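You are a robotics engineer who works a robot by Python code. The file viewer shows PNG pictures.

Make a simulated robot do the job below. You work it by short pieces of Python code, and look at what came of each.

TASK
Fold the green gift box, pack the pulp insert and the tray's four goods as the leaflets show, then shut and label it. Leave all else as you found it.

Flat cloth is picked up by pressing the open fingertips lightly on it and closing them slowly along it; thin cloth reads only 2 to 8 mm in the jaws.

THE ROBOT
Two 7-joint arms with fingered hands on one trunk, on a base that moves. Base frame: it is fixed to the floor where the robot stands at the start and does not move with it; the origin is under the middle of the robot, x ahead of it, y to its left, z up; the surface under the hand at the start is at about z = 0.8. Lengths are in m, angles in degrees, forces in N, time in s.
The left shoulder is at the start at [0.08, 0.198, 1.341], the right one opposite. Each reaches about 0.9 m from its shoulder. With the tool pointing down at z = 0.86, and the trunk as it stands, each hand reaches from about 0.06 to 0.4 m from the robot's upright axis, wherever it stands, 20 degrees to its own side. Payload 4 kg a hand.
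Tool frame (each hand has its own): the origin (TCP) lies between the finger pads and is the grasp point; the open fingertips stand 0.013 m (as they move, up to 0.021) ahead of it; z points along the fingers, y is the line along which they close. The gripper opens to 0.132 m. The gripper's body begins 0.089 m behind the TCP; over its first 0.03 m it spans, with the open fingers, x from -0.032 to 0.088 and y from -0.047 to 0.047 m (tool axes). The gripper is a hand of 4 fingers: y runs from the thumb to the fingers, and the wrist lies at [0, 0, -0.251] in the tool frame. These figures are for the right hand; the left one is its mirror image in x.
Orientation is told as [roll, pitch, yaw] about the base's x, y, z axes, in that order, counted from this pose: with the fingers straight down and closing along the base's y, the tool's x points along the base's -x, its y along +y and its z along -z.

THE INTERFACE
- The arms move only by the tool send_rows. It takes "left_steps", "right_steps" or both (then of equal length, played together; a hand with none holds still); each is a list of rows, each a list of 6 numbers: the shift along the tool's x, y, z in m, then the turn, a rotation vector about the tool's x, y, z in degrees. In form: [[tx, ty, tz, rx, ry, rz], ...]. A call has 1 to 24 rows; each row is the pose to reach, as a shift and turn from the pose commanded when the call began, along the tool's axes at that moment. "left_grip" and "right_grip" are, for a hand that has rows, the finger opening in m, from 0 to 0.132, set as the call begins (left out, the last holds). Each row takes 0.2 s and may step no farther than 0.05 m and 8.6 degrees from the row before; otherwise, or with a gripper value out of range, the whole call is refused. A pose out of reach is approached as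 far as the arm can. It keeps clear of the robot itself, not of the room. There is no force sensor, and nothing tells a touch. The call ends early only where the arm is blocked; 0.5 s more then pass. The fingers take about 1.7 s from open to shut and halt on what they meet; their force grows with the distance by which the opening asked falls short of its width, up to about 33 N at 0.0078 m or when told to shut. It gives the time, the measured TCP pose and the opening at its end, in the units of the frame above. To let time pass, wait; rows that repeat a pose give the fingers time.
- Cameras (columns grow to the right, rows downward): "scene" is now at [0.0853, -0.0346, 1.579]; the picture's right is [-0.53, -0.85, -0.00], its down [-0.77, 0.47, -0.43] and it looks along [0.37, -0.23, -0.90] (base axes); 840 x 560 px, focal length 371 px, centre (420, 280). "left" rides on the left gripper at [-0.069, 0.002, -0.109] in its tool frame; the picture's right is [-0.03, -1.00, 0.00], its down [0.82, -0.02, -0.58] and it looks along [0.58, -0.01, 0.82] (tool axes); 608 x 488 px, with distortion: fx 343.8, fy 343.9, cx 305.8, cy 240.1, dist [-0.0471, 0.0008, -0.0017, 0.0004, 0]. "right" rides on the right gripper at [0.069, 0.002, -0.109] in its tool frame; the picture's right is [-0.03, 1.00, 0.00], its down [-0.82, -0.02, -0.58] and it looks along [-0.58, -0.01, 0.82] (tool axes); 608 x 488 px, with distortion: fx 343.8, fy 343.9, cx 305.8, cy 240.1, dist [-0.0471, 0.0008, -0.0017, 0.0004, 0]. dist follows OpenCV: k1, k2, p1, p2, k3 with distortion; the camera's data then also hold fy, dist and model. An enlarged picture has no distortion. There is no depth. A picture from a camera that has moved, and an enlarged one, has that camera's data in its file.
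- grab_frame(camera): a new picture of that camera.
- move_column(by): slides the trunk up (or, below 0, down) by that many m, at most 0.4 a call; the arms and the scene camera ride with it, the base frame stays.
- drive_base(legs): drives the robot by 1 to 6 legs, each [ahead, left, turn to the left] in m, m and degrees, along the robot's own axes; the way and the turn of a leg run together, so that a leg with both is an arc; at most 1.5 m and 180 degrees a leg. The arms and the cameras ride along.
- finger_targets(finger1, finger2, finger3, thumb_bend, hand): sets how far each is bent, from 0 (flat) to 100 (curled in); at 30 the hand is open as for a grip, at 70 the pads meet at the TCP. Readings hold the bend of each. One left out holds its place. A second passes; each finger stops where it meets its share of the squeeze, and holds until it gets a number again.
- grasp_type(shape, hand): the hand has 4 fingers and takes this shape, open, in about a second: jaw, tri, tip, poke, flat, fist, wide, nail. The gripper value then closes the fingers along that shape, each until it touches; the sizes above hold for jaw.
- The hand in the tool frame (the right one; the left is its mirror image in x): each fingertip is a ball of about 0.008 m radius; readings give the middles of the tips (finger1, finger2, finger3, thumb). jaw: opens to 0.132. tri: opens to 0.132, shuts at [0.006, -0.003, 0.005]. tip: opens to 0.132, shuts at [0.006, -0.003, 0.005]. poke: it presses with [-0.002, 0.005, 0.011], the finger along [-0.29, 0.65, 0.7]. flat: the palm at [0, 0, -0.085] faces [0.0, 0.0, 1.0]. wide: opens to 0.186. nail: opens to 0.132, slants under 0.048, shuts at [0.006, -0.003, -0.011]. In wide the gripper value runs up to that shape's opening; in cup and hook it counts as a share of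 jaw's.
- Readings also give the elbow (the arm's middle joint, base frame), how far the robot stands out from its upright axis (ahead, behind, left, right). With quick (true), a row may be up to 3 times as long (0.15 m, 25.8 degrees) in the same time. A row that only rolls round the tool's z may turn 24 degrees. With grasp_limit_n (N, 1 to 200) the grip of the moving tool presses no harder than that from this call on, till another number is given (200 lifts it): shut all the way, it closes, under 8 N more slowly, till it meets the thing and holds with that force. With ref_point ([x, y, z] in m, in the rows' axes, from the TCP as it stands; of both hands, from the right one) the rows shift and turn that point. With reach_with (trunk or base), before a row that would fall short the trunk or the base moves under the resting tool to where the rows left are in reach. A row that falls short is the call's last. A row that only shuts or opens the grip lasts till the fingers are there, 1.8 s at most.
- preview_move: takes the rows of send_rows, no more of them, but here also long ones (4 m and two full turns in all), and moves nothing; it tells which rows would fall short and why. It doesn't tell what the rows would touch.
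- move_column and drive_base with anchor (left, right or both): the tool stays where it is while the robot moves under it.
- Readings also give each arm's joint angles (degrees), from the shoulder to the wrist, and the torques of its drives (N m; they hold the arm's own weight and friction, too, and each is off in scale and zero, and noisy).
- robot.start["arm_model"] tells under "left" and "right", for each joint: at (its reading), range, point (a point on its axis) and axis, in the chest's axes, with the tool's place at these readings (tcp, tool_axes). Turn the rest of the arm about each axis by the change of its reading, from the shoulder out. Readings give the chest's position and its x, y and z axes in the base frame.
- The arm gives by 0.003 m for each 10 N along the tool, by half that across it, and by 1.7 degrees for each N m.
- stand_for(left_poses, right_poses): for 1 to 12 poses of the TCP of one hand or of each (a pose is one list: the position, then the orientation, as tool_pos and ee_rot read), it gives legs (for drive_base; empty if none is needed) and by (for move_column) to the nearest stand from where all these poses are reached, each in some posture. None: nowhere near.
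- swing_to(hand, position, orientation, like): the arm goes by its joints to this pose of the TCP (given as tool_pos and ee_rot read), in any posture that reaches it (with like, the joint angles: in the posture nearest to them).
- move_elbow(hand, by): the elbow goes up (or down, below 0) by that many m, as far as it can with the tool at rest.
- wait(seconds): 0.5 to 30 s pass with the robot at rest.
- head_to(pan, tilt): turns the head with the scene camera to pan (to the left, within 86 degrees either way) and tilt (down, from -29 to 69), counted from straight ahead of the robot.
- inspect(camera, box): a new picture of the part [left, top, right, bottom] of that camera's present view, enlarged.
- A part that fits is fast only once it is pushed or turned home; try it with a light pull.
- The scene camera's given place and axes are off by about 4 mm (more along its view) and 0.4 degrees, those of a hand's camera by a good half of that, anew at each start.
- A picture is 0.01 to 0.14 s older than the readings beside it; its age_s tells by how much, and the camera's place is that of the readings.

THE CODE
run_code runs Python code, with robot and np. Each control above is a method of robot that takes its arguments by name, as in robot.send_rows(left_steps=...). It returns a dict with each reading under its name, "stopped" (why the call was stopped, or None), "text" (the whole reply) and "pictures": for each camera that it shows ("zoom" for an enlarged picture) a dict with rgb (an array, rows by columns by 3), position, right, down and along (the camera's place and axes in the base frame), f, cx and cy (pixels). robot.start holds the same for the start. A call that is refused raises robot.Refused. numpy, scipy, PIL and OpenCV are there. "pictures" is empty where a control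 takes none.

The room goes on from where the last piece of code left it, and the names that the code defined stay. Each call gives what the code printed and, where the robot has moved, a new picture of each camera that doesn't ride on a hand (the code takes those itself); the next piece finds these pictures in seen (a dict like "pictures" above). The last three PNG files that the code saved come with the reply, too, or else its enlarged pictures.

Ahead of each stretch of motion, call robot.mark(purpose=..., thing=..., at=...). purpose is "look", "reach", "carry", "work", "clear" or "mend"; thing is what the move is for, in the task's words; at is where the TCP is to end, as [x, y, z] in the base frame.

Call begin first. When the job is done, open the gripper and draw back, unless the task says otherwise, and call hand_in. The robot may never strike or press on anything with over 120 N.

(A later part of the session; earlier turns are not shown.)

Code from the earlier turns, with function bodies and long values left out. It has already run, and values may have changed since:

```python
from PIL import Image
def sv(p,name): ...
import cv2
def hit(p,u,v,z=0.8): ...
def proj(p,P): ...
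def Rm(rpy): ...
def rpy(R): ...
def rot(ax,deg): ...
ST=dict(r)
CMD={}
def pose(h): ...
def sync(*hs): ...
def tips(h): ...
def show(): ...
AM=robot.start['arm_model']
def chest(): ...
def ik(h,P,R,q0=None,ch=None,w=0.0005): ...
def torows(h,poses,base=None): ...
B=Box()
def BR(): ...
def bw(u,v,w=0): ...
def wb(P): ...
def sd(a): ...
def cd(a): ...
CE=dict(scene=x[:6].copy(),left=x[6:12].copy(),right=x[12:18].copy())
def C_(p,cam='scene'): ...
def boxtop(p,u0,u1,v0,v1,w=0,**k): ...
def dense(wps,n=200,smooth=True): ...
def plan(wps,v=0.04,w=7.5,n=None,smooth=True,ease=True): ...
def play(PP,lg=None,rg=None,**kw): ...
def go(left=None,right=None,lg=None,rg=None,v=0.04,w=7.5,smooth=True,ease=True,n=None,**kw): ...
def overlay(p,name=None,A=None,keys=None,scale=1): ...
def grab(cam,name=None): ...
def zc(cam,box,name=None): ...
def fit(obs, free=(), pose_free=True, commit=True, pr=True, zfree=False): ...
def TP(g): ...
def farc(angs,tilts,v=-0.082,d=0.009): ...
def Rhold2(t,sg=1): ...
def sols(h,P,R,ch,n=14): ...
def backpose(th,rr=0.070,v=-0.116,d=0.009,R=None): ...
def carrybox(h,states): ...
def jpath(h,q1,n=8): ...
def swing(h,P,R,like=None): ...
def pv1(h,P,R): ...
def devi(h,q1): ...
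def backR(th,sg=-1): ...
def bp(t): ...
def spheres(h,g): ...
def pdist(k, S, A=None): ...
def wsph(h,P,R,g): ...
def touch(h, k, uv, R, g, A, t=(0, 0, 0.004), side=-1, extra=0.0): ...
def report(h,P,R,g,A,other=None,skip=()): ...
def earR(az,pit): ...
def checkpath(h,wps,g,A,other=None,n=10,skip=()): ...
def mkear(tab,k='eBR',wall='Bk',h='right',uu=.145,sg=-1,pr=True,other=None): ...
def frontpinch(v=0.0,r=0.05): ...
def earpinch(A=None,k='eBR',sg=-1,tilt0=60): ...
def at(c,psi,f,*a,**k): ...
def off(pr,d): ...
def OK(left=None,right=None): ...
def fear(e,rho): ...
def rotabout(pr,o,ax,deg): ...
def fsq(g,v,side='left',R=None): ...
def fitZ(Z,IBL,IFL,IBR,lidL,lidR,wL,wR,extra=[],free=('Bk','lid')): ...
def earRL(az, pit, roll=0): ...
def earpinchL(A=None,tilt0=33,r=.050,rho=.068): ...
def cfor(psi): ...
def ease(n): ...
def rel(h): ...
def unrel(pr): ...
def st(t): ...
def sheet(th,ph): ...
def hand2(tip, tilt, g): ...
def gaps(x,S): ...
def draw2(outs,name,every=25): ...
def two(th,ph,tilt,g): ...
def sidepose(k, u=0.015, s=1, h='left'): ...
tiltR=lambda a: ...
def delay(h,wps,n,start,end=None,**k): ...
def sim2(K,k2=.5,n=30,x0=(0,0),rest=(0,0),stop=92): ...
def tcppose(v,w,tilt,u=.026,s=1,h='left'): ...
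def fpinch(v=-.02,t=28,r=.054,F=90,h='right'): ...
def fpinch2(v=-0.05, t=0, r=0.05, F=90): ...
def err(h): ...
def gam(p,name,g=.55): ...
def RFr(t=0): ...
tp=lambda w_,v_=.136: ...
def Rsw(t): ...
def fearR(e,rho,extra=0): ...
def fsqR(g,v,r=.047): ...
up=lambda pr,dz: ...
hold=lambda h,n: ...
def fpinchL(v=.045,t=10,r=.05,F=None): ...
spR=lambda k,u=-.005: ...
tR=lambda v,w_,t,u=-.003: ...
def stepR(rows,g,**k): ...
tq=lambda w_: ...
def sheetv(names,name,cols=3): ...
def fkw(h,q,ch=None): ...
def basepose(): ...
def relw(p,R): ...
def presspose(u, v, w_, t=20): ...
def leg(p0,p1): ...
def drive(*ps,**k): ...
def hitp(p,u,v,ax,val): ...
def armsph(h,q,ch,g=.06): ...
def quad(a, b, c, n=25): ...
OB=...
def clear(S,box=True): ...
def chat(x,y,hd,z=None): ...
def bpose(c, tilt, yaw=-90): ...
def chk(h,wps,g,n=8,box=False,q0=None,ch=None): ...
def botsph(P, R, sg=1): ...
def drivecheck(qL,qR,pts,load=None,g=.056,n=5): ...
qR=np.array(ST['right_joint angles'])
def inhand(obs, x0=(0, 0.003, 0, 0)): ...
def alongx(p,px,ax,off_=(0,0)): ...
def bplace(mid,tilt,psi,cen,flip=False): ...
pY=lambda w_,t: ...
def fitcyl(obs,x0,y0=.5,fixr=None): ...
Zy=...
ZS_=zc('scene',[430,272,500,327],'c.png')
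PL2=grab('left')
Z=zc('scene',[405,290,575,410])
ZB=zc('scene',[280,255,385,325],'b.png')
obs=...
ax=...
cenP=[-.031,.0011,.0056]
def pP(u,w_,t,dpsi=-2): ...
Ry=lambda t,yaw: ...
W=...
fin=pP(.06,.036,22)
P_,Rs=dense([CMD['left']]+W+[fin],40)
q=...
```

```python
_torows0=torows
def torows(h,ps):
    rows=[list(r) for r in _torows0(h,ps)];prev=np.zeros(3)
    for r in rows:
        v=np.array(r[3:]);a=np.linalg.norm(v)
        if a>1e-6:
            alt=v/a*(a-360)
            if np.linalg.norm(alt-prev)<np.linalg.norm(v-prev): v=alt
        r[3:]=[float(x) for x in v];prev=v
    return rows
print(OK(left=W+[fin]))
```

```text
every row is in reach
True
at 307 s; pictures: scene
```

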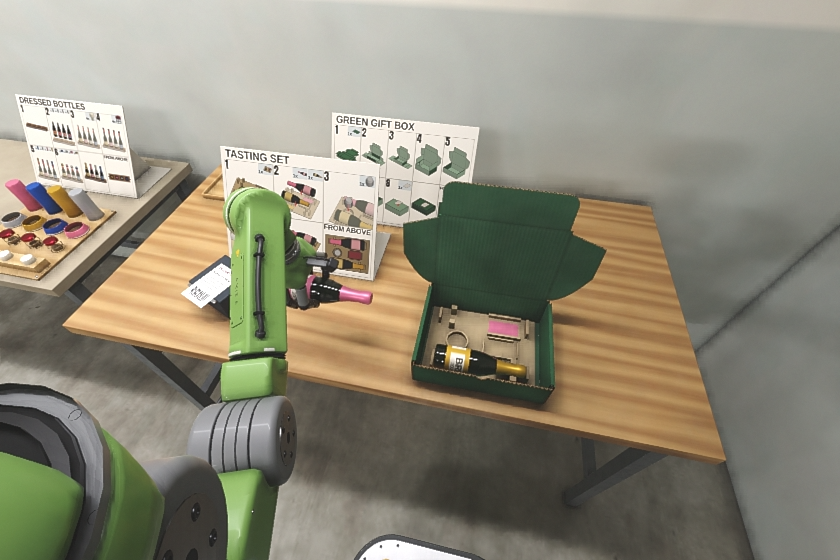

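```python
L=plan([CMD['left']]+W[:3],v=.03,w=8.4);print(len(L))
r=play(dict(left=L),lg=0)
if not r['stopped']: r=go(left=W[3:],lg=0,v=.02)
show();PL2=grab('left','b.png');Z=zc('scene',[405,290,575,410],'a.png')
P,R=pose('left');print('mid',wb(P+R@np.array(cenP)))
```

```text
23
left [ 0.4498 -0.39    0.8713] [-22.1, -0.5, 88.7] grip 0.0473 err [ 0.0009 -0.0005 -0.0006] q [-29.7, 18.3, 32.3, 52.0, 20.2, -100.1, -121.4]
right [-0.0491 -1.038   0.9479] [27.9, -0.1, -167.1] grip 0.0 err [-0.0007 -0.001  -0.002 ] q [87.9, -24.6, 82.9, 51.4, 35.4, -98.9, 20.0]
base [-0.1695, -0.3336, 0.1] chest [-0.1693, -0.3348, 1.312] stopped None t 314.5
mid [0.0569 0.0031 0.0635]
at 315 s; pictures: scene, b.png, a.png
```

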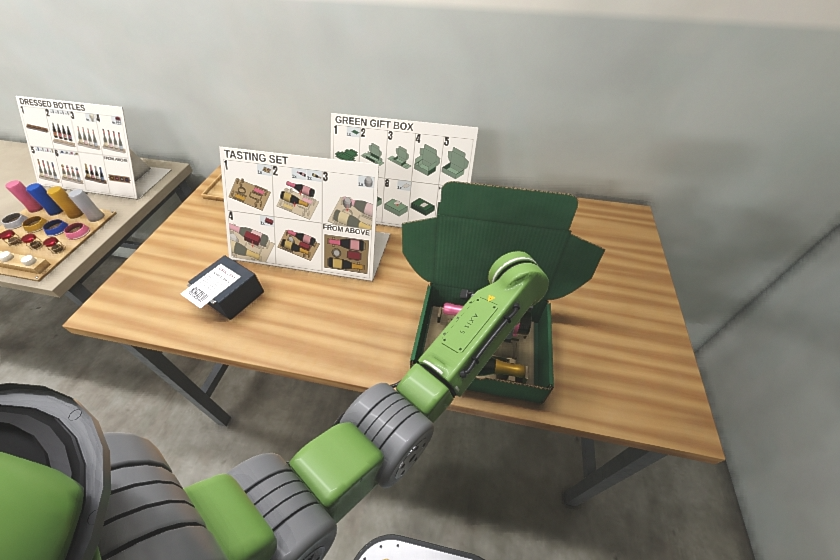

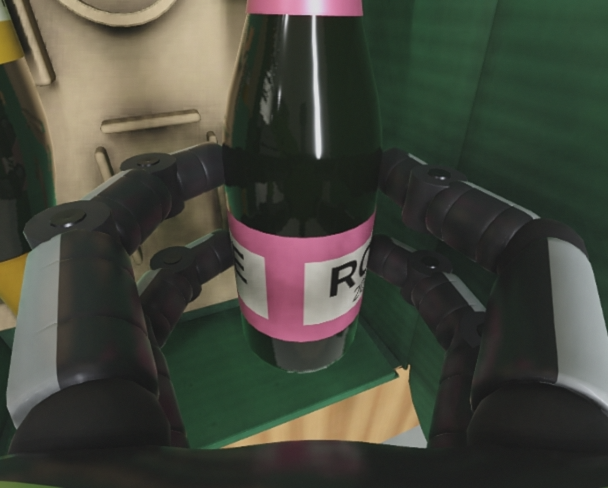

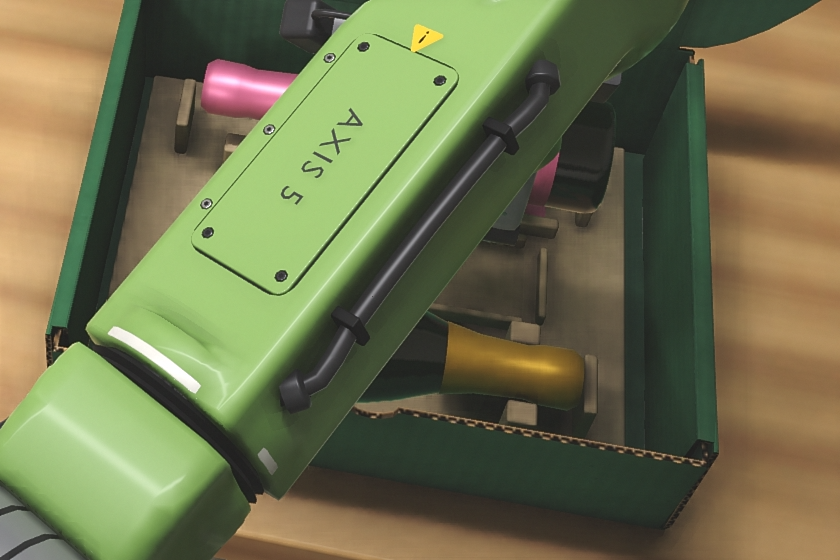

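```python
print('neck end',wb(hit(Z,203.5,85,.8025+.0635+.006)),'stop foot',wb(hit(Z,187,152,.8075)))
print('base top edge',wb(hit(Z,613,128,.8025+.0635+.024)),wb(hit(Z,610,170,.8025+.0635+.012)),'stop foot',wb(hit(Z,577,223,.8075)))
print('nest left wall top (exp v=-0.0036,u=.024..-.015)',[wb(hit(PL2,*px,.8025+.0125)).round(4) for px in[(200,114),(102,124)]])
```

```text
neck end [0.0489 0.0966 0.0695] stop foot [0.0513 0.1029 0.005 ]
base top edge [ 0.0484 -0.0972  0.0875] [ 0.0329 -0.0986  0.0755] stop foot [ 0.0471 -0.0975  0.005 ]
nest left wall top (exp v=-0.0036,u=.024..-.015) [array([0.0248, 0.0001, 0.0125]), array([-0.0136,  0.001 ,  0.0125])]
at 315 s; pictures: none, as the robot has not moved
```

```python
P,R=pose('left')
for s in(-.12,-.128,.06):
    X=P+R@np.array([s,.0012+.0038*s,.0054-.0086*s]);print(s,wb(X).round(4),proj(Z,X).round(1))
print(wb(hit(Z,222,88,.8025+.0625)),wb(hit(Z,585,158,.8025+.064)))
Z2=zc('scene',[435,295,475,330],'a.png');X=P+R@np.array([-.1283,.0007,.0065]);print(proj(Z2,X),wb(Z2['position']))
```

```text
-0.12 [0.0604 0.092  0.0636] [[215.6  74.9]]
-0.128 [0.0607 0.1    0.0636] [[199.9  71.9]]
0.06 [ 0.0533 -0.0878  0.0632] [[581.9 145.2]]
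[0.0539 0.0878 0.0625] [ 0.0456 -0.0892  0.064 ]
[[223.3674 166.2006]] [-0.4523  0.0476  0.7628]
at 315 s; pictures: a.png
```

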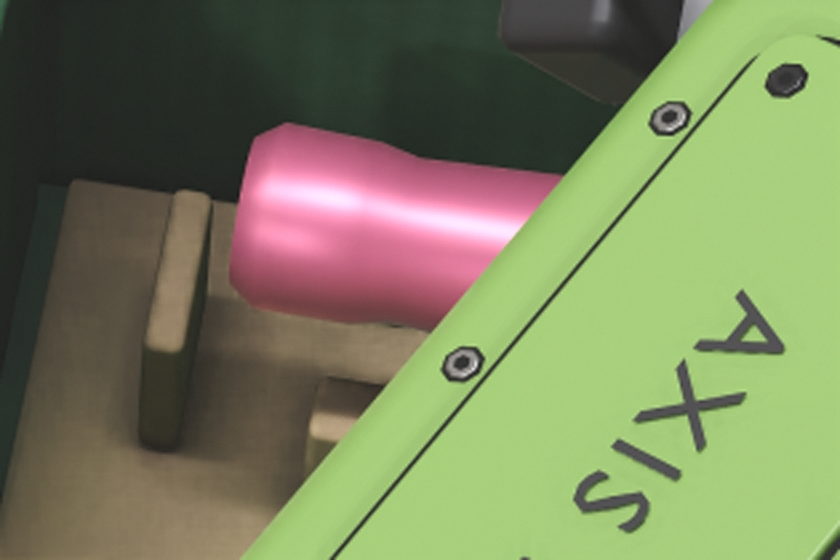

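```python
class I: du=.0042;dv=.003;psi=0.
def iw(u,v,w=0): return bw(*(np.array([I.du,I.dv,.005])+rot('z',I.psi)@np.array([u,v,w])))
def rect(u0,u1,v0,v1,h): return [(u0,v0,h),(u0,v1,h),(u1,v1,h),(u1,v0,h),(u0,v0,h)]
IM=[rect(-.0935,.0935,-.1245,.1245,0),rect(.0315,.0372,-.091,-.012,.0085),rect(.085,.0907,-.091,-.012,.0085),rect(-.0372,-.0315,.012,.091,.0085),
 rect(-.019,.0195,-.0086,-.0046,.007),rect(-.019,.0195,-.0845,-.0805,.007),rect(.0228,.0268,-.0745,-.015,.007),rect(-.0258,-.0218,-.0745,-.015,.007),
 [(.0265*cd(a),.055+.0265*sd(a),.0105) for a in range(0,361,15)],[(.023*cd(a),.055+.023*sd(a),.0105) for a in range(0,361,15)],
 rect(.0455,.076,.1005,.106,.026),rect(.041,.081,-.106,-.1,.024),rect(.035,.0458,.067,.081,.026),rect(.076,.0868,.067,.081,.026),rect(.0445,.0775,-.0845,-.0145,0)]
def iover(p,name,scale=1,keys=('Bk','sR','sL','F')):
    im=overlay(p,None,keys=keys,scale=scale)
    for pl in IM:
        pts=np.array([iw(*a) for a in pl])
        for a,b in zip(pts[:-1],pts[1:]):
            uv=proj(p,np.linspace(a,b,6));ok=np.abs(uv).max(1)<5000
            if ok.sum()>1: cv2.polylines(im,[(((uv[ok]+.5)*scale-.5)*8).astype(np.int32)],False,(0,255,255),1,cv2.LINE_AA,3)
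    Image.fromarray(im).save(name)
iover(PL2,'a.png',2);iover(Z,'b.png');iover(Zy,'c.png')
```

```text
at 315 s; pictures: a.png, b.png, c.png
```

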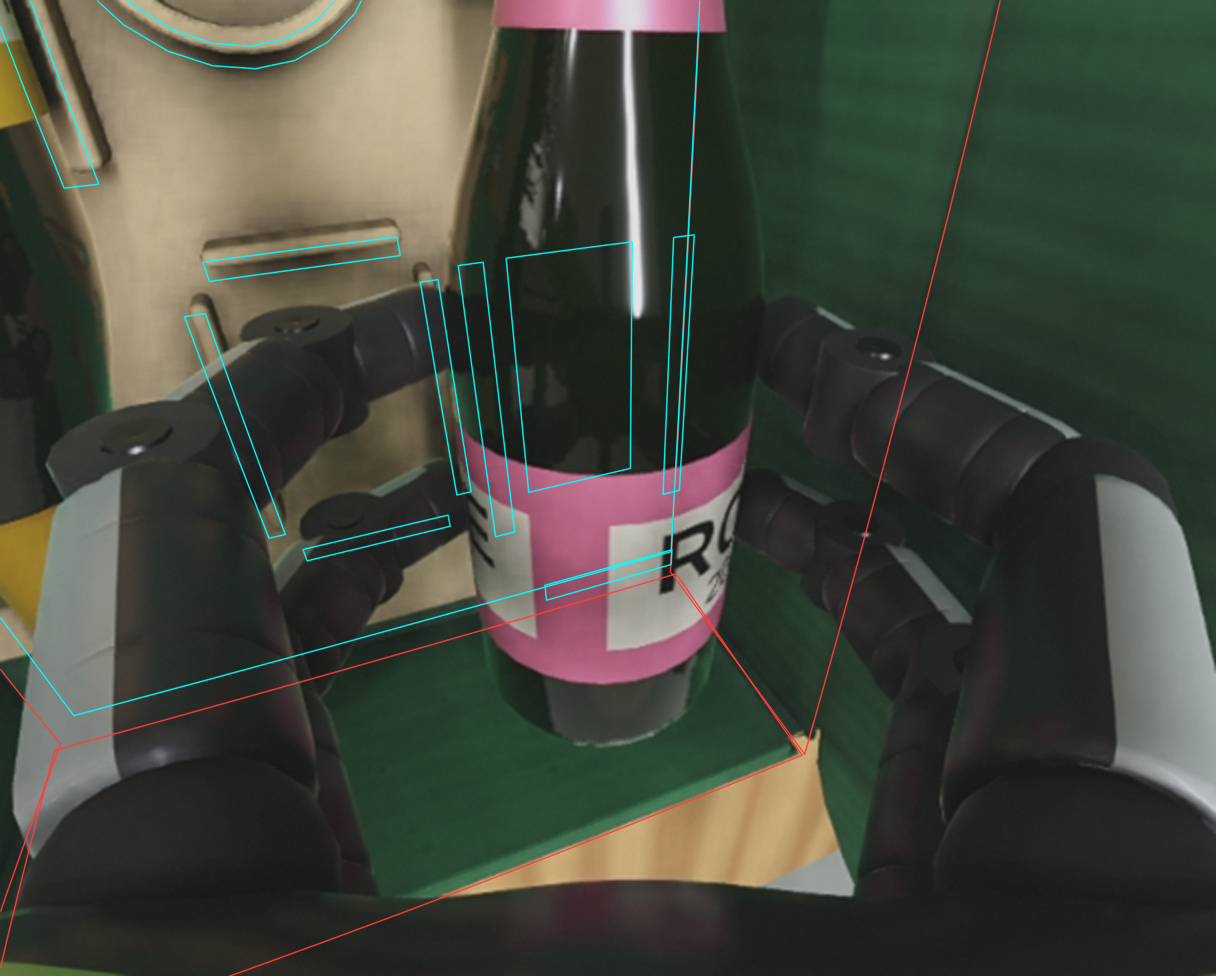

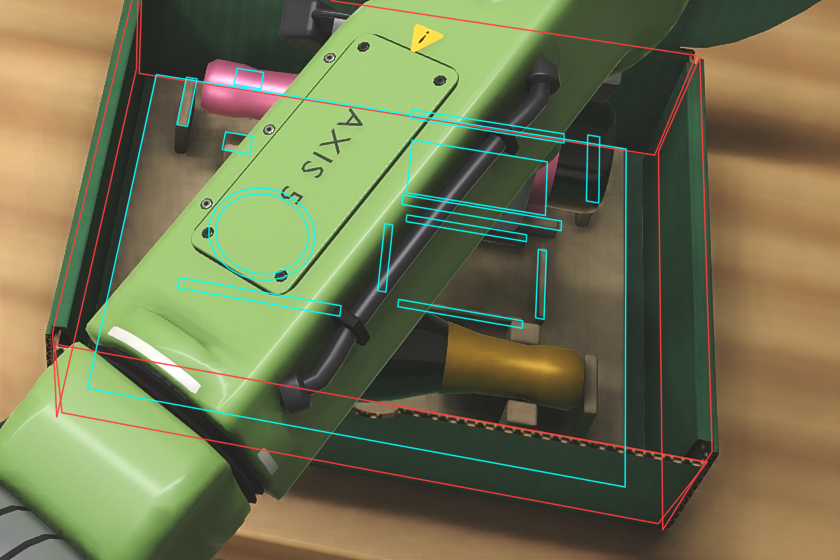

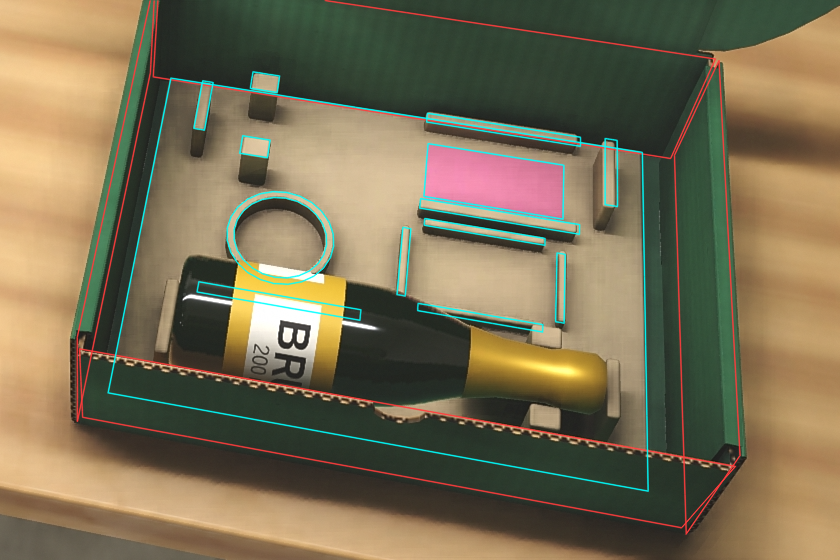

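```python
def drawpts(p,Ps,im,col=(0,255,0)):
    for uv in proj(p,Ps): cv2.circle(im,(int(uv[0]),int(uv[1])),1,col,-1)
def botpts(P,R,ax):
    o=[]
    for s,r_ in[(0.004,.0278),(.024,.0278),(.074,.0278),(.131,.016),(.19,.0145)]:
        x=.066-s
        for a in range(0,360,6): o.append(P+R@np.array([x,ax[0]+ax[2]*x+r_*cd(a),ax[1]+ax[3]*x+r_*sd(a)]))
    return np.array(o)
Zw=zc('scene',[425,265,555,352]);im=Zw['rgb'].copy();drawpts(Zw,botpts(P,R,ax),im);drawpts(Zw,[P+R@np.array(a) for a in ST['left_fingertips']]+[P+R@np.array([-.069,.002,-.109])],im,(255,255,0));Image.fromarray(im).save('a.png')
im=PL2['rgb'].copy();drawpts(PL2,botpts(P,R,ax),im);Image.fromarray(im).save('b.png')
print(PL2['position'],P+R@np.array([-.069,.002,-.109]),CE['left'],CE['scene'])
```

```text
[ 0.4056 -0.3222  0.9705] [ 0.4085 -0.3209  0.9721] [-0.0009  0.0006  0.0011 -0.0541 -0.1032 -0.0034] [ 0.001  -0.0014  0.0051  0.34   -0.0627  0.2119]
at 315 s; pictures: a.png, b.png
```

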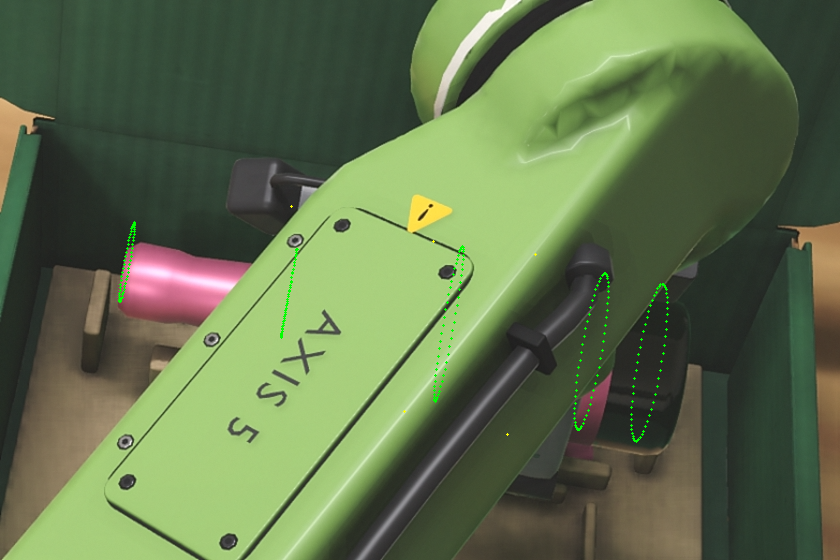

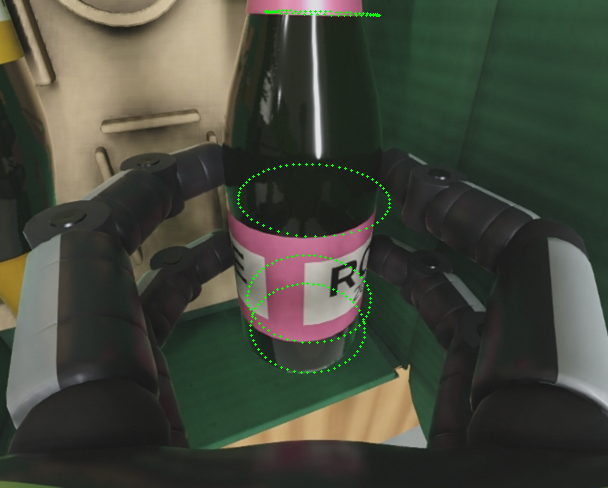

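```python
r=robot.grab_frame(camera='left');print([k for k in r]);print(r['text'][:500])
def camtcp(p_raw,h='left'):
    c=np.array(p_raw['position']);Rc=np.array([p_raw['right'],p_raw['down'],p_raw['along']]).T;sx=-1 if h=='left' else 1
    Rt=np.array([[-.03,-1,0],[.82,-.02,-.58],[.58,-.01,.82]]).T if h=='left' else np.array([[-.03,1,0],[-.82,-.02,-.58],[-.58,-.01,.82]]).T
    U,_,V=np.linalg.svd(Rt);Rt=U@V;R=Rc@Rt.T;return c-R@np.array([sx*.069,.002,-.109]),R
Pc,Rc=camtcp(r['pictures']['left']);print(Pc,rpy(Rc),'last reading',P,rpy(R),'cmd',CMD['left'][0])
Pc,Rc=camtcp(robot.start['pictures']['left']);print(Pc,rpy(Rc))
print(robot.preview_move(left_steps=[[0,0,0,0,0,0]])['text'])
```

```text
['stopped', 'text', 'taken', 'pictures']
taken
[ 0.4475 -0.3901  0.8705] [-22.08    -0.5388  88.7102] last reading [ 0.4498 -0.39    0.8713] [-22.1  -0.5  88.7] cmd [ 0.4489 -0.3895  0.8719]
[ 0.4535 -0.0721  0.9769] [-0.0648  0.0173 -0.0179]
every row is in reach
left fingertips at the last pose, as now bent (base frame): [[0.417, -0.372, 0.854], [0.416, -0.408, 0.854], [0.476, -0.41, 0.879], [0.476, -0.374, 0.879]]
at 315 s; pictures: scene
```

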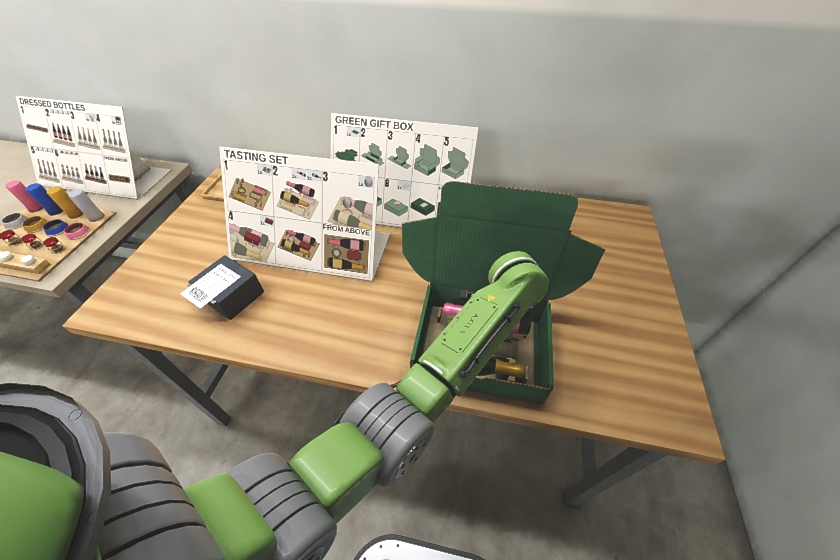

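```python
def fresh(h='left'):
    p=robot.grab_frame(camera=h)['pictures'][h];P,R=camtcp(p,h);ST[h+'_tool_pos']=list(P+np.array([.0002,.0003,.0003]));ST[h+'_ee_rot']=list(rpy(R));return C_(p,h)
PL2=fresh();P,R=pose('left')
ax=inhand([(PL2,(228,215),.0278),(PL2,(240,310),.0278),(PL2,(377,218),.0278),(PL2,(361,310),.0278),(PL2,(248,12),.0157),(PL2,(362,14),.0157)],(0,.004,0,0))
ax=np.array([ax[0],.0045,ax[2],0])
for s in(-.128,-.031,.06):
    X=P+R@np.array([s,ax[0]+ax[2]*s,ax[1]]);print(s,wb(X).round(4),proj(Z2,X).round(1))
print(wb(hit(Z2,243,213,.8025+.062)))
```

```text
[ 0.0032  0.0048 -0.0058  0.0034] [-0.2  0.1  0.2 -0.1  0.1 -0.1 -0.   0. ]
-0.128 [0.0549 0.1004 0.0639] [[216.8 197.4]]
-0.031 [0.0522 0.0034 0.0631] [[885.  321.4]]
0.06 [ 0.0498 -0.0876  0.0625] [[1531.9  441.4]]
[0.0542 0.0963 0.062 ]
at 315 s; pictures: none, as the robot has not moved
```

```python
dP=np.array([.0035,.0035,.001])
pP2=lambda u,w_,t=22,d=-2:(pP(u,w_,t,d)[0]+dP,pP(u,w_,t,d)[1])
play(dict(left=[pP2(.0575,.058),pP2(.059,.05),pP2(.0595,.042),pP2(.0595,.042)]),lg=0);PL2=fresh();e=pose('left')[0]-CMD['left'][0];print(e,ST['left_joint torques'])
if e[2]<.002:
    play(dict(left=[pP2(.06,.038),pP2(.06,.0345),pP2(.06,.0345)]),lg=0);PL2=fresh();e=pose('left')[0]-CMD['left'][0];print(e,ST['left_joint torques'])
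P,R=pose('left');print('mid',wb(P+R@np.array([-.031,.0034,.0045])))
sv(PL2,'b.png');Z=zc('scene',[405,290,575,410]);iover(Z,'a.png')
```

```text
[-0.0019 -0.0011  0.0014] [-0.4, 25.53, 14.36, 9.23, -0.65, 0.44, 0.11]
[-0.0002 -0.0013  0.0057] [-0.67, 20.71, 10.47, 5.76, 0.38, 0.36, 0.14]
mid [0.061  0.0059 0.0413]
at 317 s; pictures: scene, b.png, a.png
```

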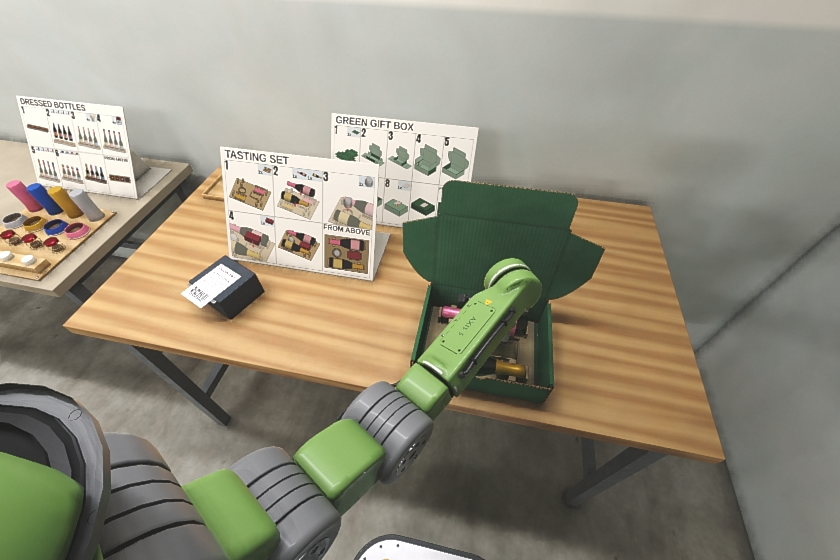

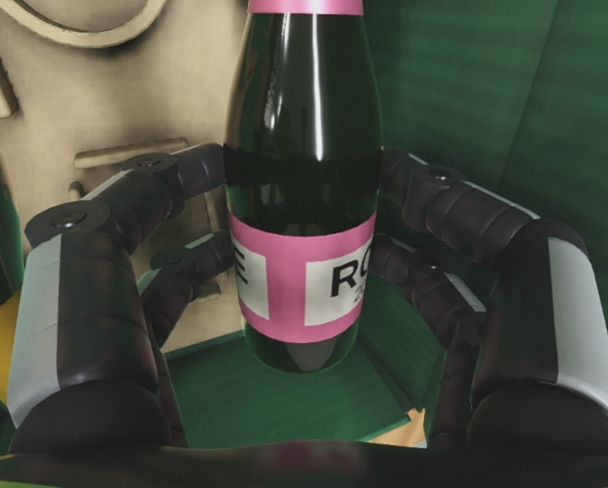

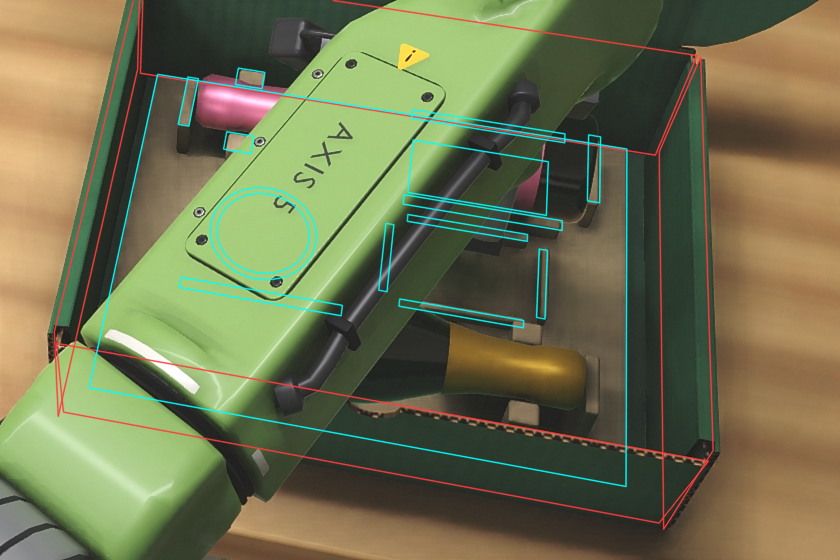

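```python
Z2=zc('scene',[432,297,477,327],'a.png');Z3=zc('scene',[495,310,545,345]);gam(Z3,'b.png',.5);gam(zc('left',[120,110,330,330]),'c.png',.5)
for s in(-.128,.06):
    X=P+R@np.array([s,ax[0]+ax[2]*s,ax[1]]);print(s,wb(X).round(4),proj(Z2,X).round(1),proj(Z3,X).round(1))
print(wb(tips('left')).round(4))
```

```text
-0.128 [0.0641 0.1028 0.0414] [[216.9 241.4]] [[-831.1   -6.6]]
0.06 [ 0.0581 -0.0851  0.0412] [[1495.8  481.1]] [[447.8 233.1]]
[[ 0.0314 -0.0062  0.0287]
 [ 0.0305 -0.0417  0.029 ]
 [ 0.089  -0.0441  0.0536]
 [ 0.0901 -0.0079  0.0542]]
at 317 s; pictures: a.png, b.png, c.png
```

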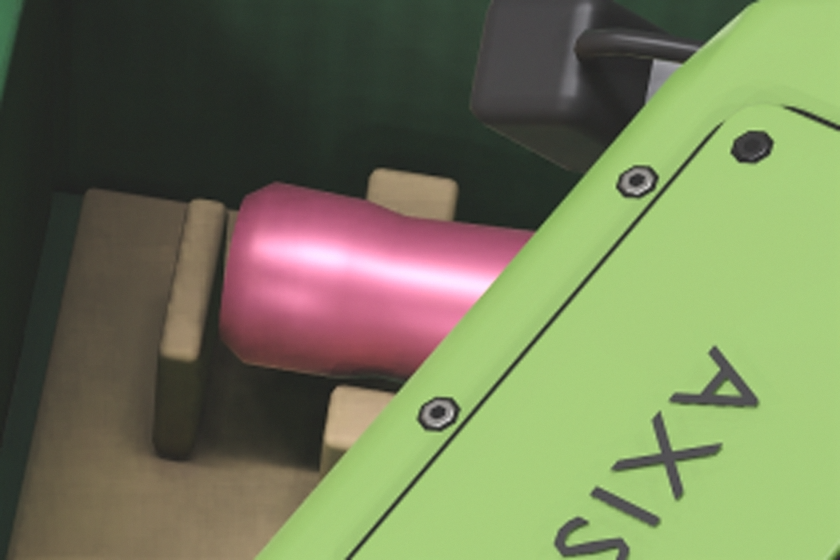

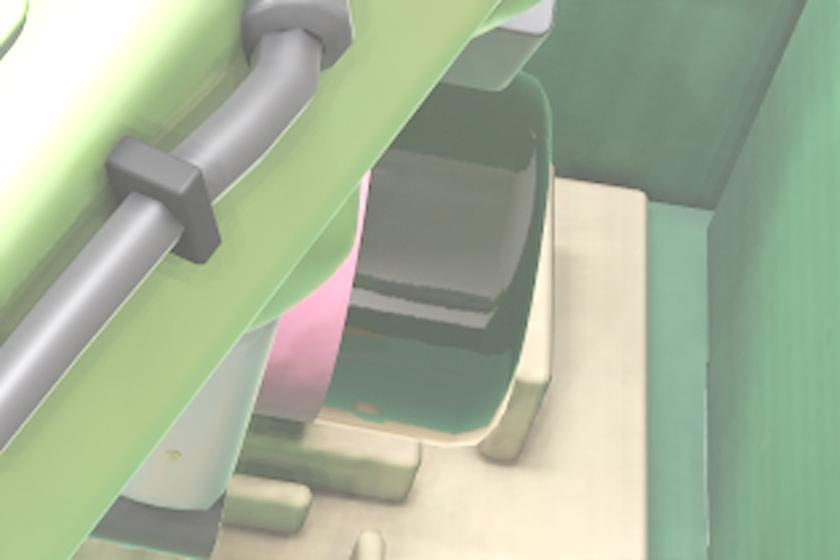

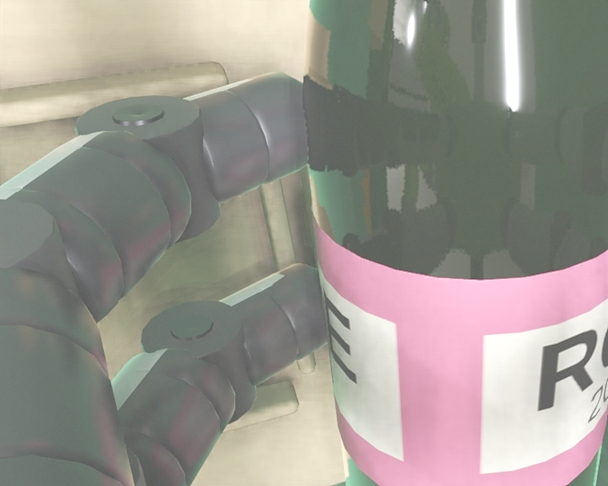

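```python
import inspect as _i
show()
print(cenP,dP)
print(OB)
pL=fresh('left');sv(pL,'a.png') if 'sv' in globals() else None
z=zc('scene',[405,290,575,410]);iover(z,'b.png')
```

```text
left [ 0.4563 -0.3872  0.8491] [np.float64(-22.334869174184103), np.float64(-0.18723824931891897), np.float64(88.41485566802984)] grip 0.0477 err [-0.0002 -0.0013  0.0057] q [-28.9, 20.5, 28.0, 50.1, 17.9, -94.3, -124.1]
right [-0.0496 -1.0375  0.9483] [27.9, 0.0, -167.0] grip 0.0 err [-0.0012 -0.0005 -0.0016] q [87.8, -24.5, 82.9, 51.4, 35.4, -98.8, 20.0]
base [-0.1695, -0.3336, 0.1] chest [-0.1699, -0.3349, 1.3127] stopped None t 316.3
[-0.031, 0.0011, 0.0056] [0.0035 0.0035 0.001 ]
{'leaf': array([[ 0.545 , -0.06  ,  0.8   ],
       [ 0.5449, -0.0504,  0.8   ],
       [ 0.5448, -0.0409,  0.8   ],
       ...,
       [ 0.6912,  0.3419,  1.068 ],
       [ 0.6911,  0.3514,  1.068 ],
       [ 0.691 ,  0.361 ,  1.068 ]], shape=(2025, 3)), 'leaf2': array([[ 0.75  , -0.28  ,  0.8   ],
       [ 0.75  , -0.2617,  0.8   ],
       [ 0.75  , -0.2433,  0.8   ],
       ...,
       [ 0.88  ,  0.1233,  1.09  ],
       [ 0.88  ,  0.1417,  1.09  ],
       [ 0.88  ,  0.16  ,  1.09  ]], shape=(625, 3)), 'disp': array([[0.34  , 0.21  , 0.82  ],
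       [0.34  , 0.2255, 0.82  ],
       [0.34  , 0.2409, 0.82  ],
       ...,
       [0.51  , 0.3491, 0.895 ],
       [0.51  , 0.3645, 0.895 ],
       [0.51  , 0.38  , 0.895 ]], shape=(432, 3))}
at 317 s; pictures: a.png, b.png
```

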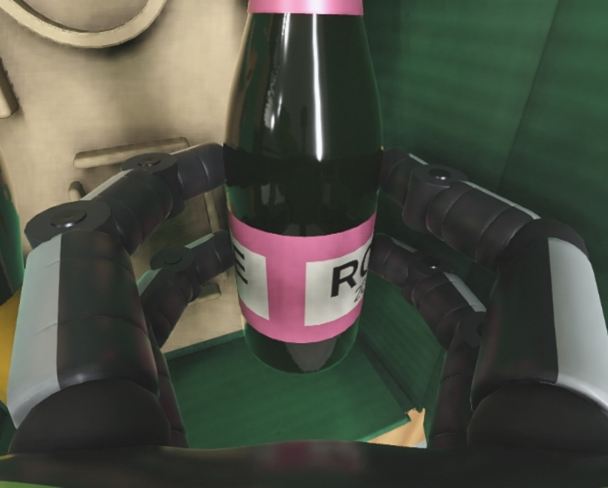

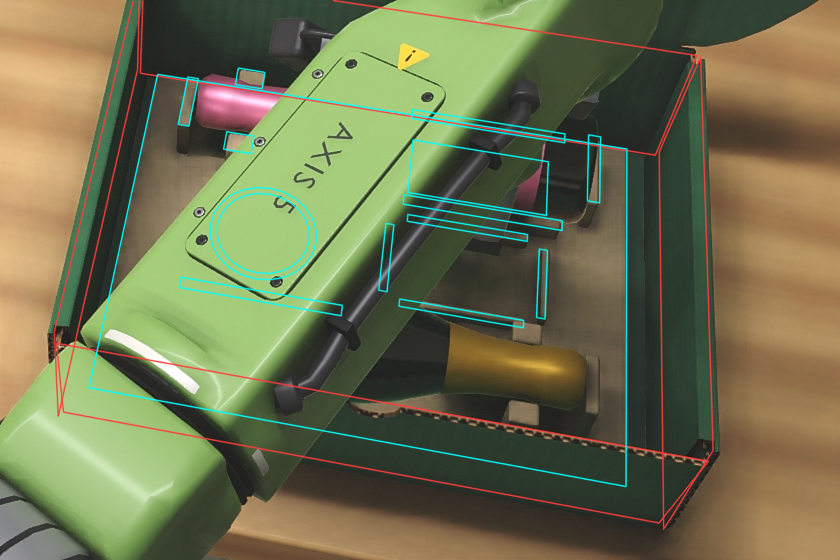

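```python
P0,R0=CMD['left'];U=BR()[:,0]
robot.mark(purpose='clear',thing='pink bottle',at=list(map(float,P0+[-.01,0,.10])))
a=(P0+np.array([0,0,.0042]),R0)
r=play(dict(left=[a]),0.0)
b=(a[0]-U*.0025,R0)
r=play(dict(left=[(a[0]-U*.001,R0),(a[0]-U*.002,R0),b]),0.061)
show()
p1=fresh('left');sv(p1,'a.png')
ps=[(b[0]+np.array([0,0,d]),R0) for d in(.003,.008,.014,.021,.029,.04,.055,.075,.09)]
ps=[(p-U*max(0,p[2]-b[0][2]-.03)*.15,R) for p,R in ps]
r=play(dict(left=ps),0.061)
show()
p2=fresh('left');iover(p2,'b.png')
z=zc('scene',[405,290,575,410]);iover(z,'c.png')
```

```text
left [ 0.4516 -0.3852  0.8478] [-22.0, -0.5, 88.5] grip 0.0613 err [-0.0023  0.0008  0.0002] q [-29.1, 19.8, 28.6, 50.5, 18.1, -95.3, -123.5]
right [-0.0487 -1.0374  0.9489] [27.9, 0.0, -167.1] grip 0.0 err [-0.0003 -0.0004 -0.001 ] q [87.8, -24.5, 82.9, 51.4, 35.4, -98.9, 20.1]
base [-0.1696, -0.3337, 0.1] chest [-0.171, -0.3349, 1.3117] stopped None t 318.7
left [ 0.4428 -0.3883  0.9387] [-22.0, -0.5, 88.7] grip 0.0613 err [-0.0021 -0.0022  0.0011] q [-29.7, 16.7, 40.6, 54.8, 26.4, -113.0, -117.0]
right [-0.0486 -1.0373  0.9489] [27.9, 0.0, -167.1] grip 0.0 err [-0.0002 -0.0003 -0.001 ] q [87.8, -24.5, 82.9, 51.4, 35.4, -98.9, 20.1]
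base [-0.1695, -0.3336, 0.1] chest [-0.1707, -0.3348, 1.3117] stopped None t 320.9
at 321 s; pictures: scene, a.png, b.png, c.png
```

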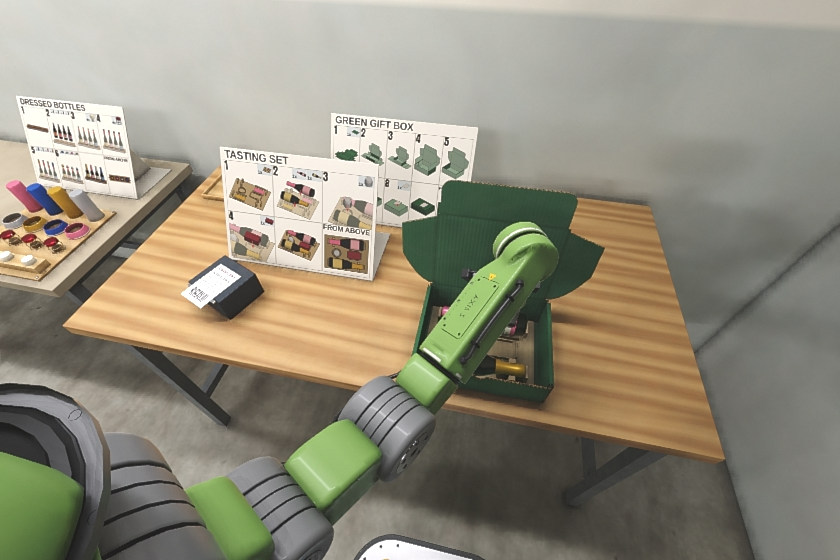

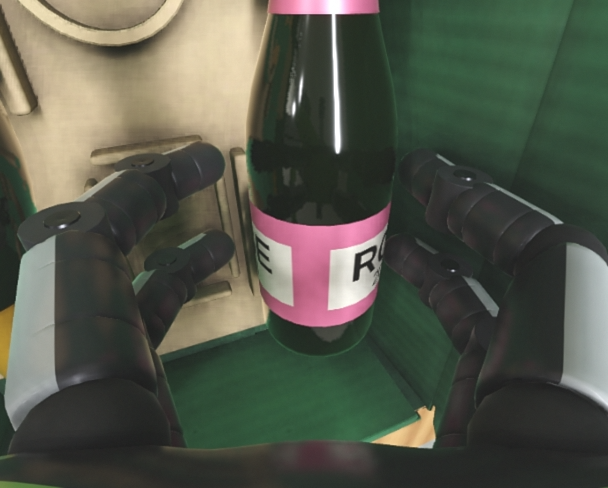

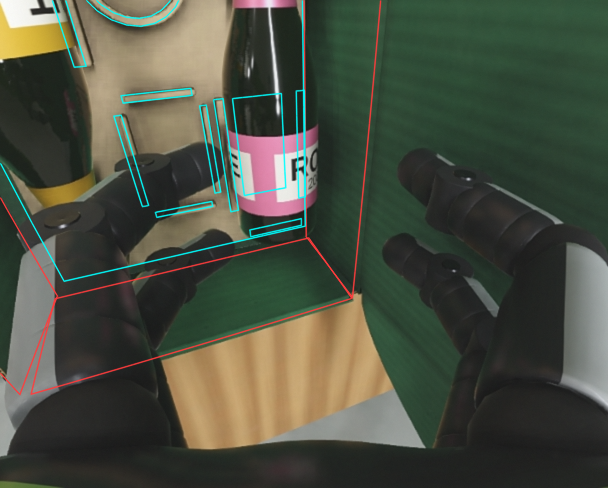

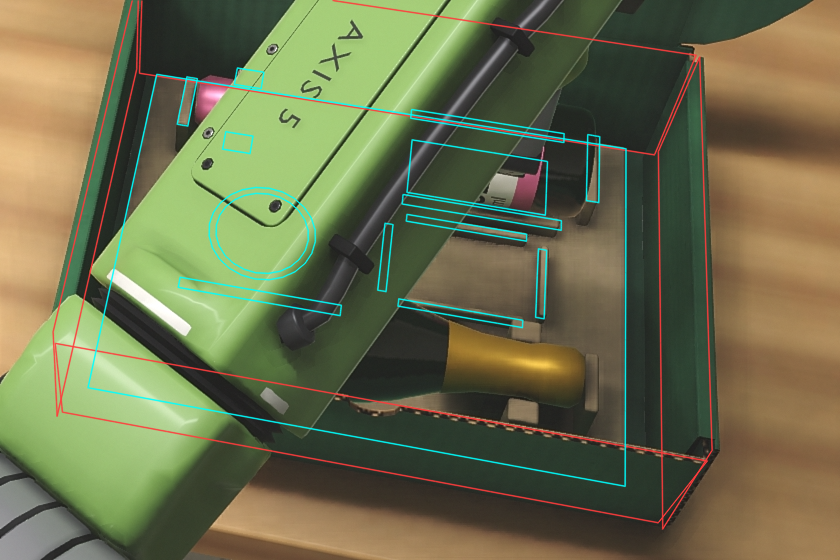

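```python
sv(ZS_,'a.png')
z=zc('scene',[300,175,385,280]);sv(z,'b.png')
z=zc('scene',[222,200,330,270]);sv(z,'c.png')
print(ZS_['position'],ZS_['f'])
```

```text
[0.3421 0.2889 1.5653] 3777.8
at 321 s; pictures: a.png, b.png, c.png
```

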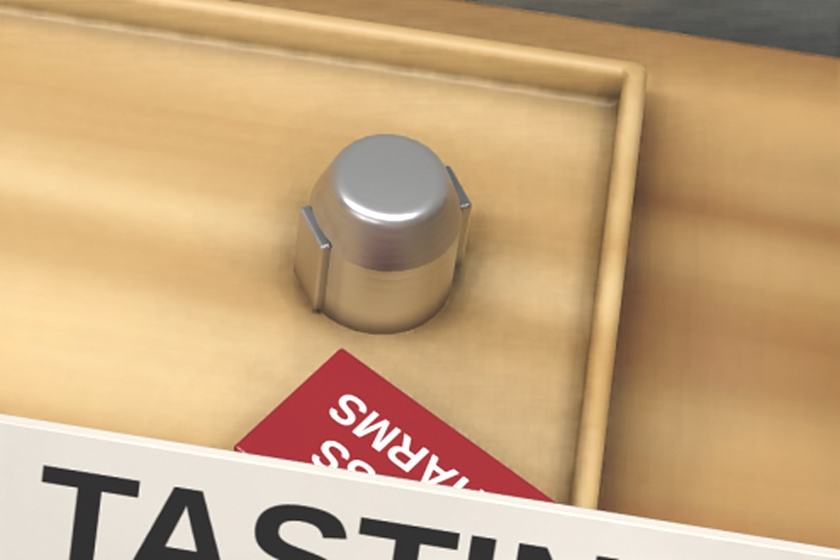

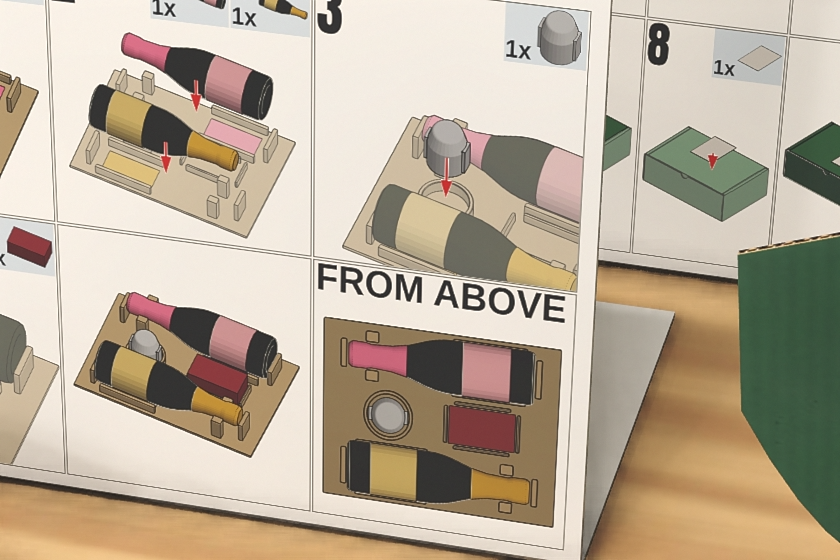

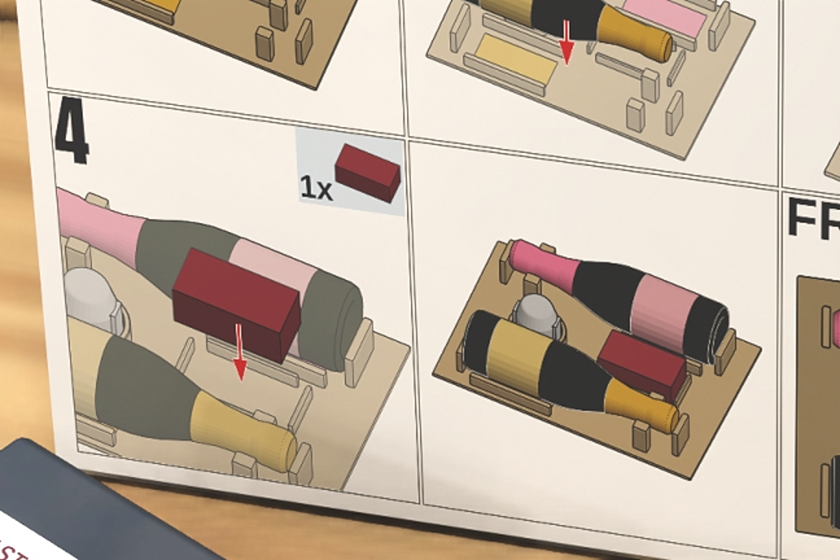

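```python
print({k:v for k,v in ST.items() if k not in('text','pictures')})
zf=.808
a=hit(ZS_,385,334,zf);print('base front',a)
o=np.array(ZS_['position'])
for nm,(u,v) in dict(wl_bot_front=(321,311),wl_bot_back=(297,274),wr_bot_front=(461,266)).items(): print(nm,hit(ZS_,u,v,zf))
print('red',[hit(ZS_,u,v,.84) for u,v in[(342,349),(236,446),(558,503)]])
```

```text
{'stopped': None, 'clock': 320.9, 'left_tool_pos': [np.float64(0.4433289485725267), np.float64(-0.38889182574514686), np.float64(0.9393132076016603)], 'left_ee_rot': [np.float64(-22.142084674843737), np.float64(-0.39486746209606893), np.float64(88.65961526515069)], 'left_grip_width': 0.0613, 'left_shape': 'jaw', 'left_bend': [51.0, 51.0, 52.0, 51.0], 'left_fingertips': [[-0.0179, 0.0386, 0.006], [0.0182, 0.0386, 0.0058], [0.0178, -0.0396, 0.0054], [-0.018, -0.0378, 0.0051]], 'left_joint angles': [-29.7, 16.7, 40.6, 54.8, 26.4, -113.0, -117.0], 'left_joint torques': [0.12, 22.85, 12.24, 7.44, -0.56, -0.02, 0.13], 'left_elbow': [0.0881, -0.2398, 1.0897], 'right_tool_pos': [-0.0486, -1.0373, 0.9489], 'right_ee_rot': [27.9, 0.0, -167.1], 'right_grip_width': 0.0, 'right_shape': 'jaw', 'right_bend': [71.0, 71.0, 73.0, 75.0], 'right_fingertips': [[0.0187, 0.0059, 0.0047], [-0.0183, 0.006, 0.0041], [-0.0187, -0.0024, 0.0028], [0.0173, 0.0011, 0.001]], 'right_joint angles': [87.8, -24.5, 82.9, 51.4, 35.4, -98.9, 20.1], 'right_joint torques': [-0.6, 9.46, 14.09, 5.82, 0.2, 0.44, -0.06], 'right_elbow': [-0.0891, -0.6222, 1.1033], 'trunk travel left (down, up)': [-0.722, 0.118], 'robot x, y, heading': [-0.1695, -0.3336, 0.1], 'stands out': [0.669, 0.275, 0.288, 0.739], 'chest position': [-0.1707, -0.3348, 1.3117], 'chest axes': [[1.0, -0.0002, -0.0013], [0.0002, 1.0, 0.0016], [0.0013, -0.0016, 1.0]], 'head pan, tilt': [12.0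, 50.0], "left joints allow a turn about the tool's z of": [50.0, -290.0], "right joints allow a turn about the tool's z of": [150.0, -200.0], 'stopped in row 9 (right hand)': "the arm was blocked (arm near the robot's body); the commanded pose is now the measured one", 'right hand out of reach, approached as far as the arm can': 'row 14 (row 14: joint 2, 7 at its end (1 is at the shoulder); short by 0.011 m and 3.0 degrees)', 'stopped in row 8 (left hand)': "the arm was blocked (arm near the robot's body); the commanded pose is now the measured one"}
base front [0.9091 0.303  0.808 ]
wl_bot_front [0.913  0.3196 0.808 ]
wl_bot_back [0.9232 0.3272 0.808 ]
wr_bot_front [0.9341 0.2871 0.808 ]
red [array([0.8787, 0.3118, 0.84  ]), array([0.8461, 0.332 , 0.84  ]), array([0.8454, 0.2571, 0.84  ])]
at 321 s; pictures: none, as the robot has not moved
```

```python
z=zc('scene',[328,243,372,265]);sv(z,'a.png')
z=zc('scene',[330,195,365,220]);sv(z,'b.png')
print(AM['left']['range'])
```

```text
[[-107.0, 107.0], [-66.0, 124.0], [-26.0, 95.0], [2.0, 147.0], [-164.0, 164.0], [-164.0, 164.0], [-172.0, 172.0]]
at 321 s; pictures: a.png, b.png
```

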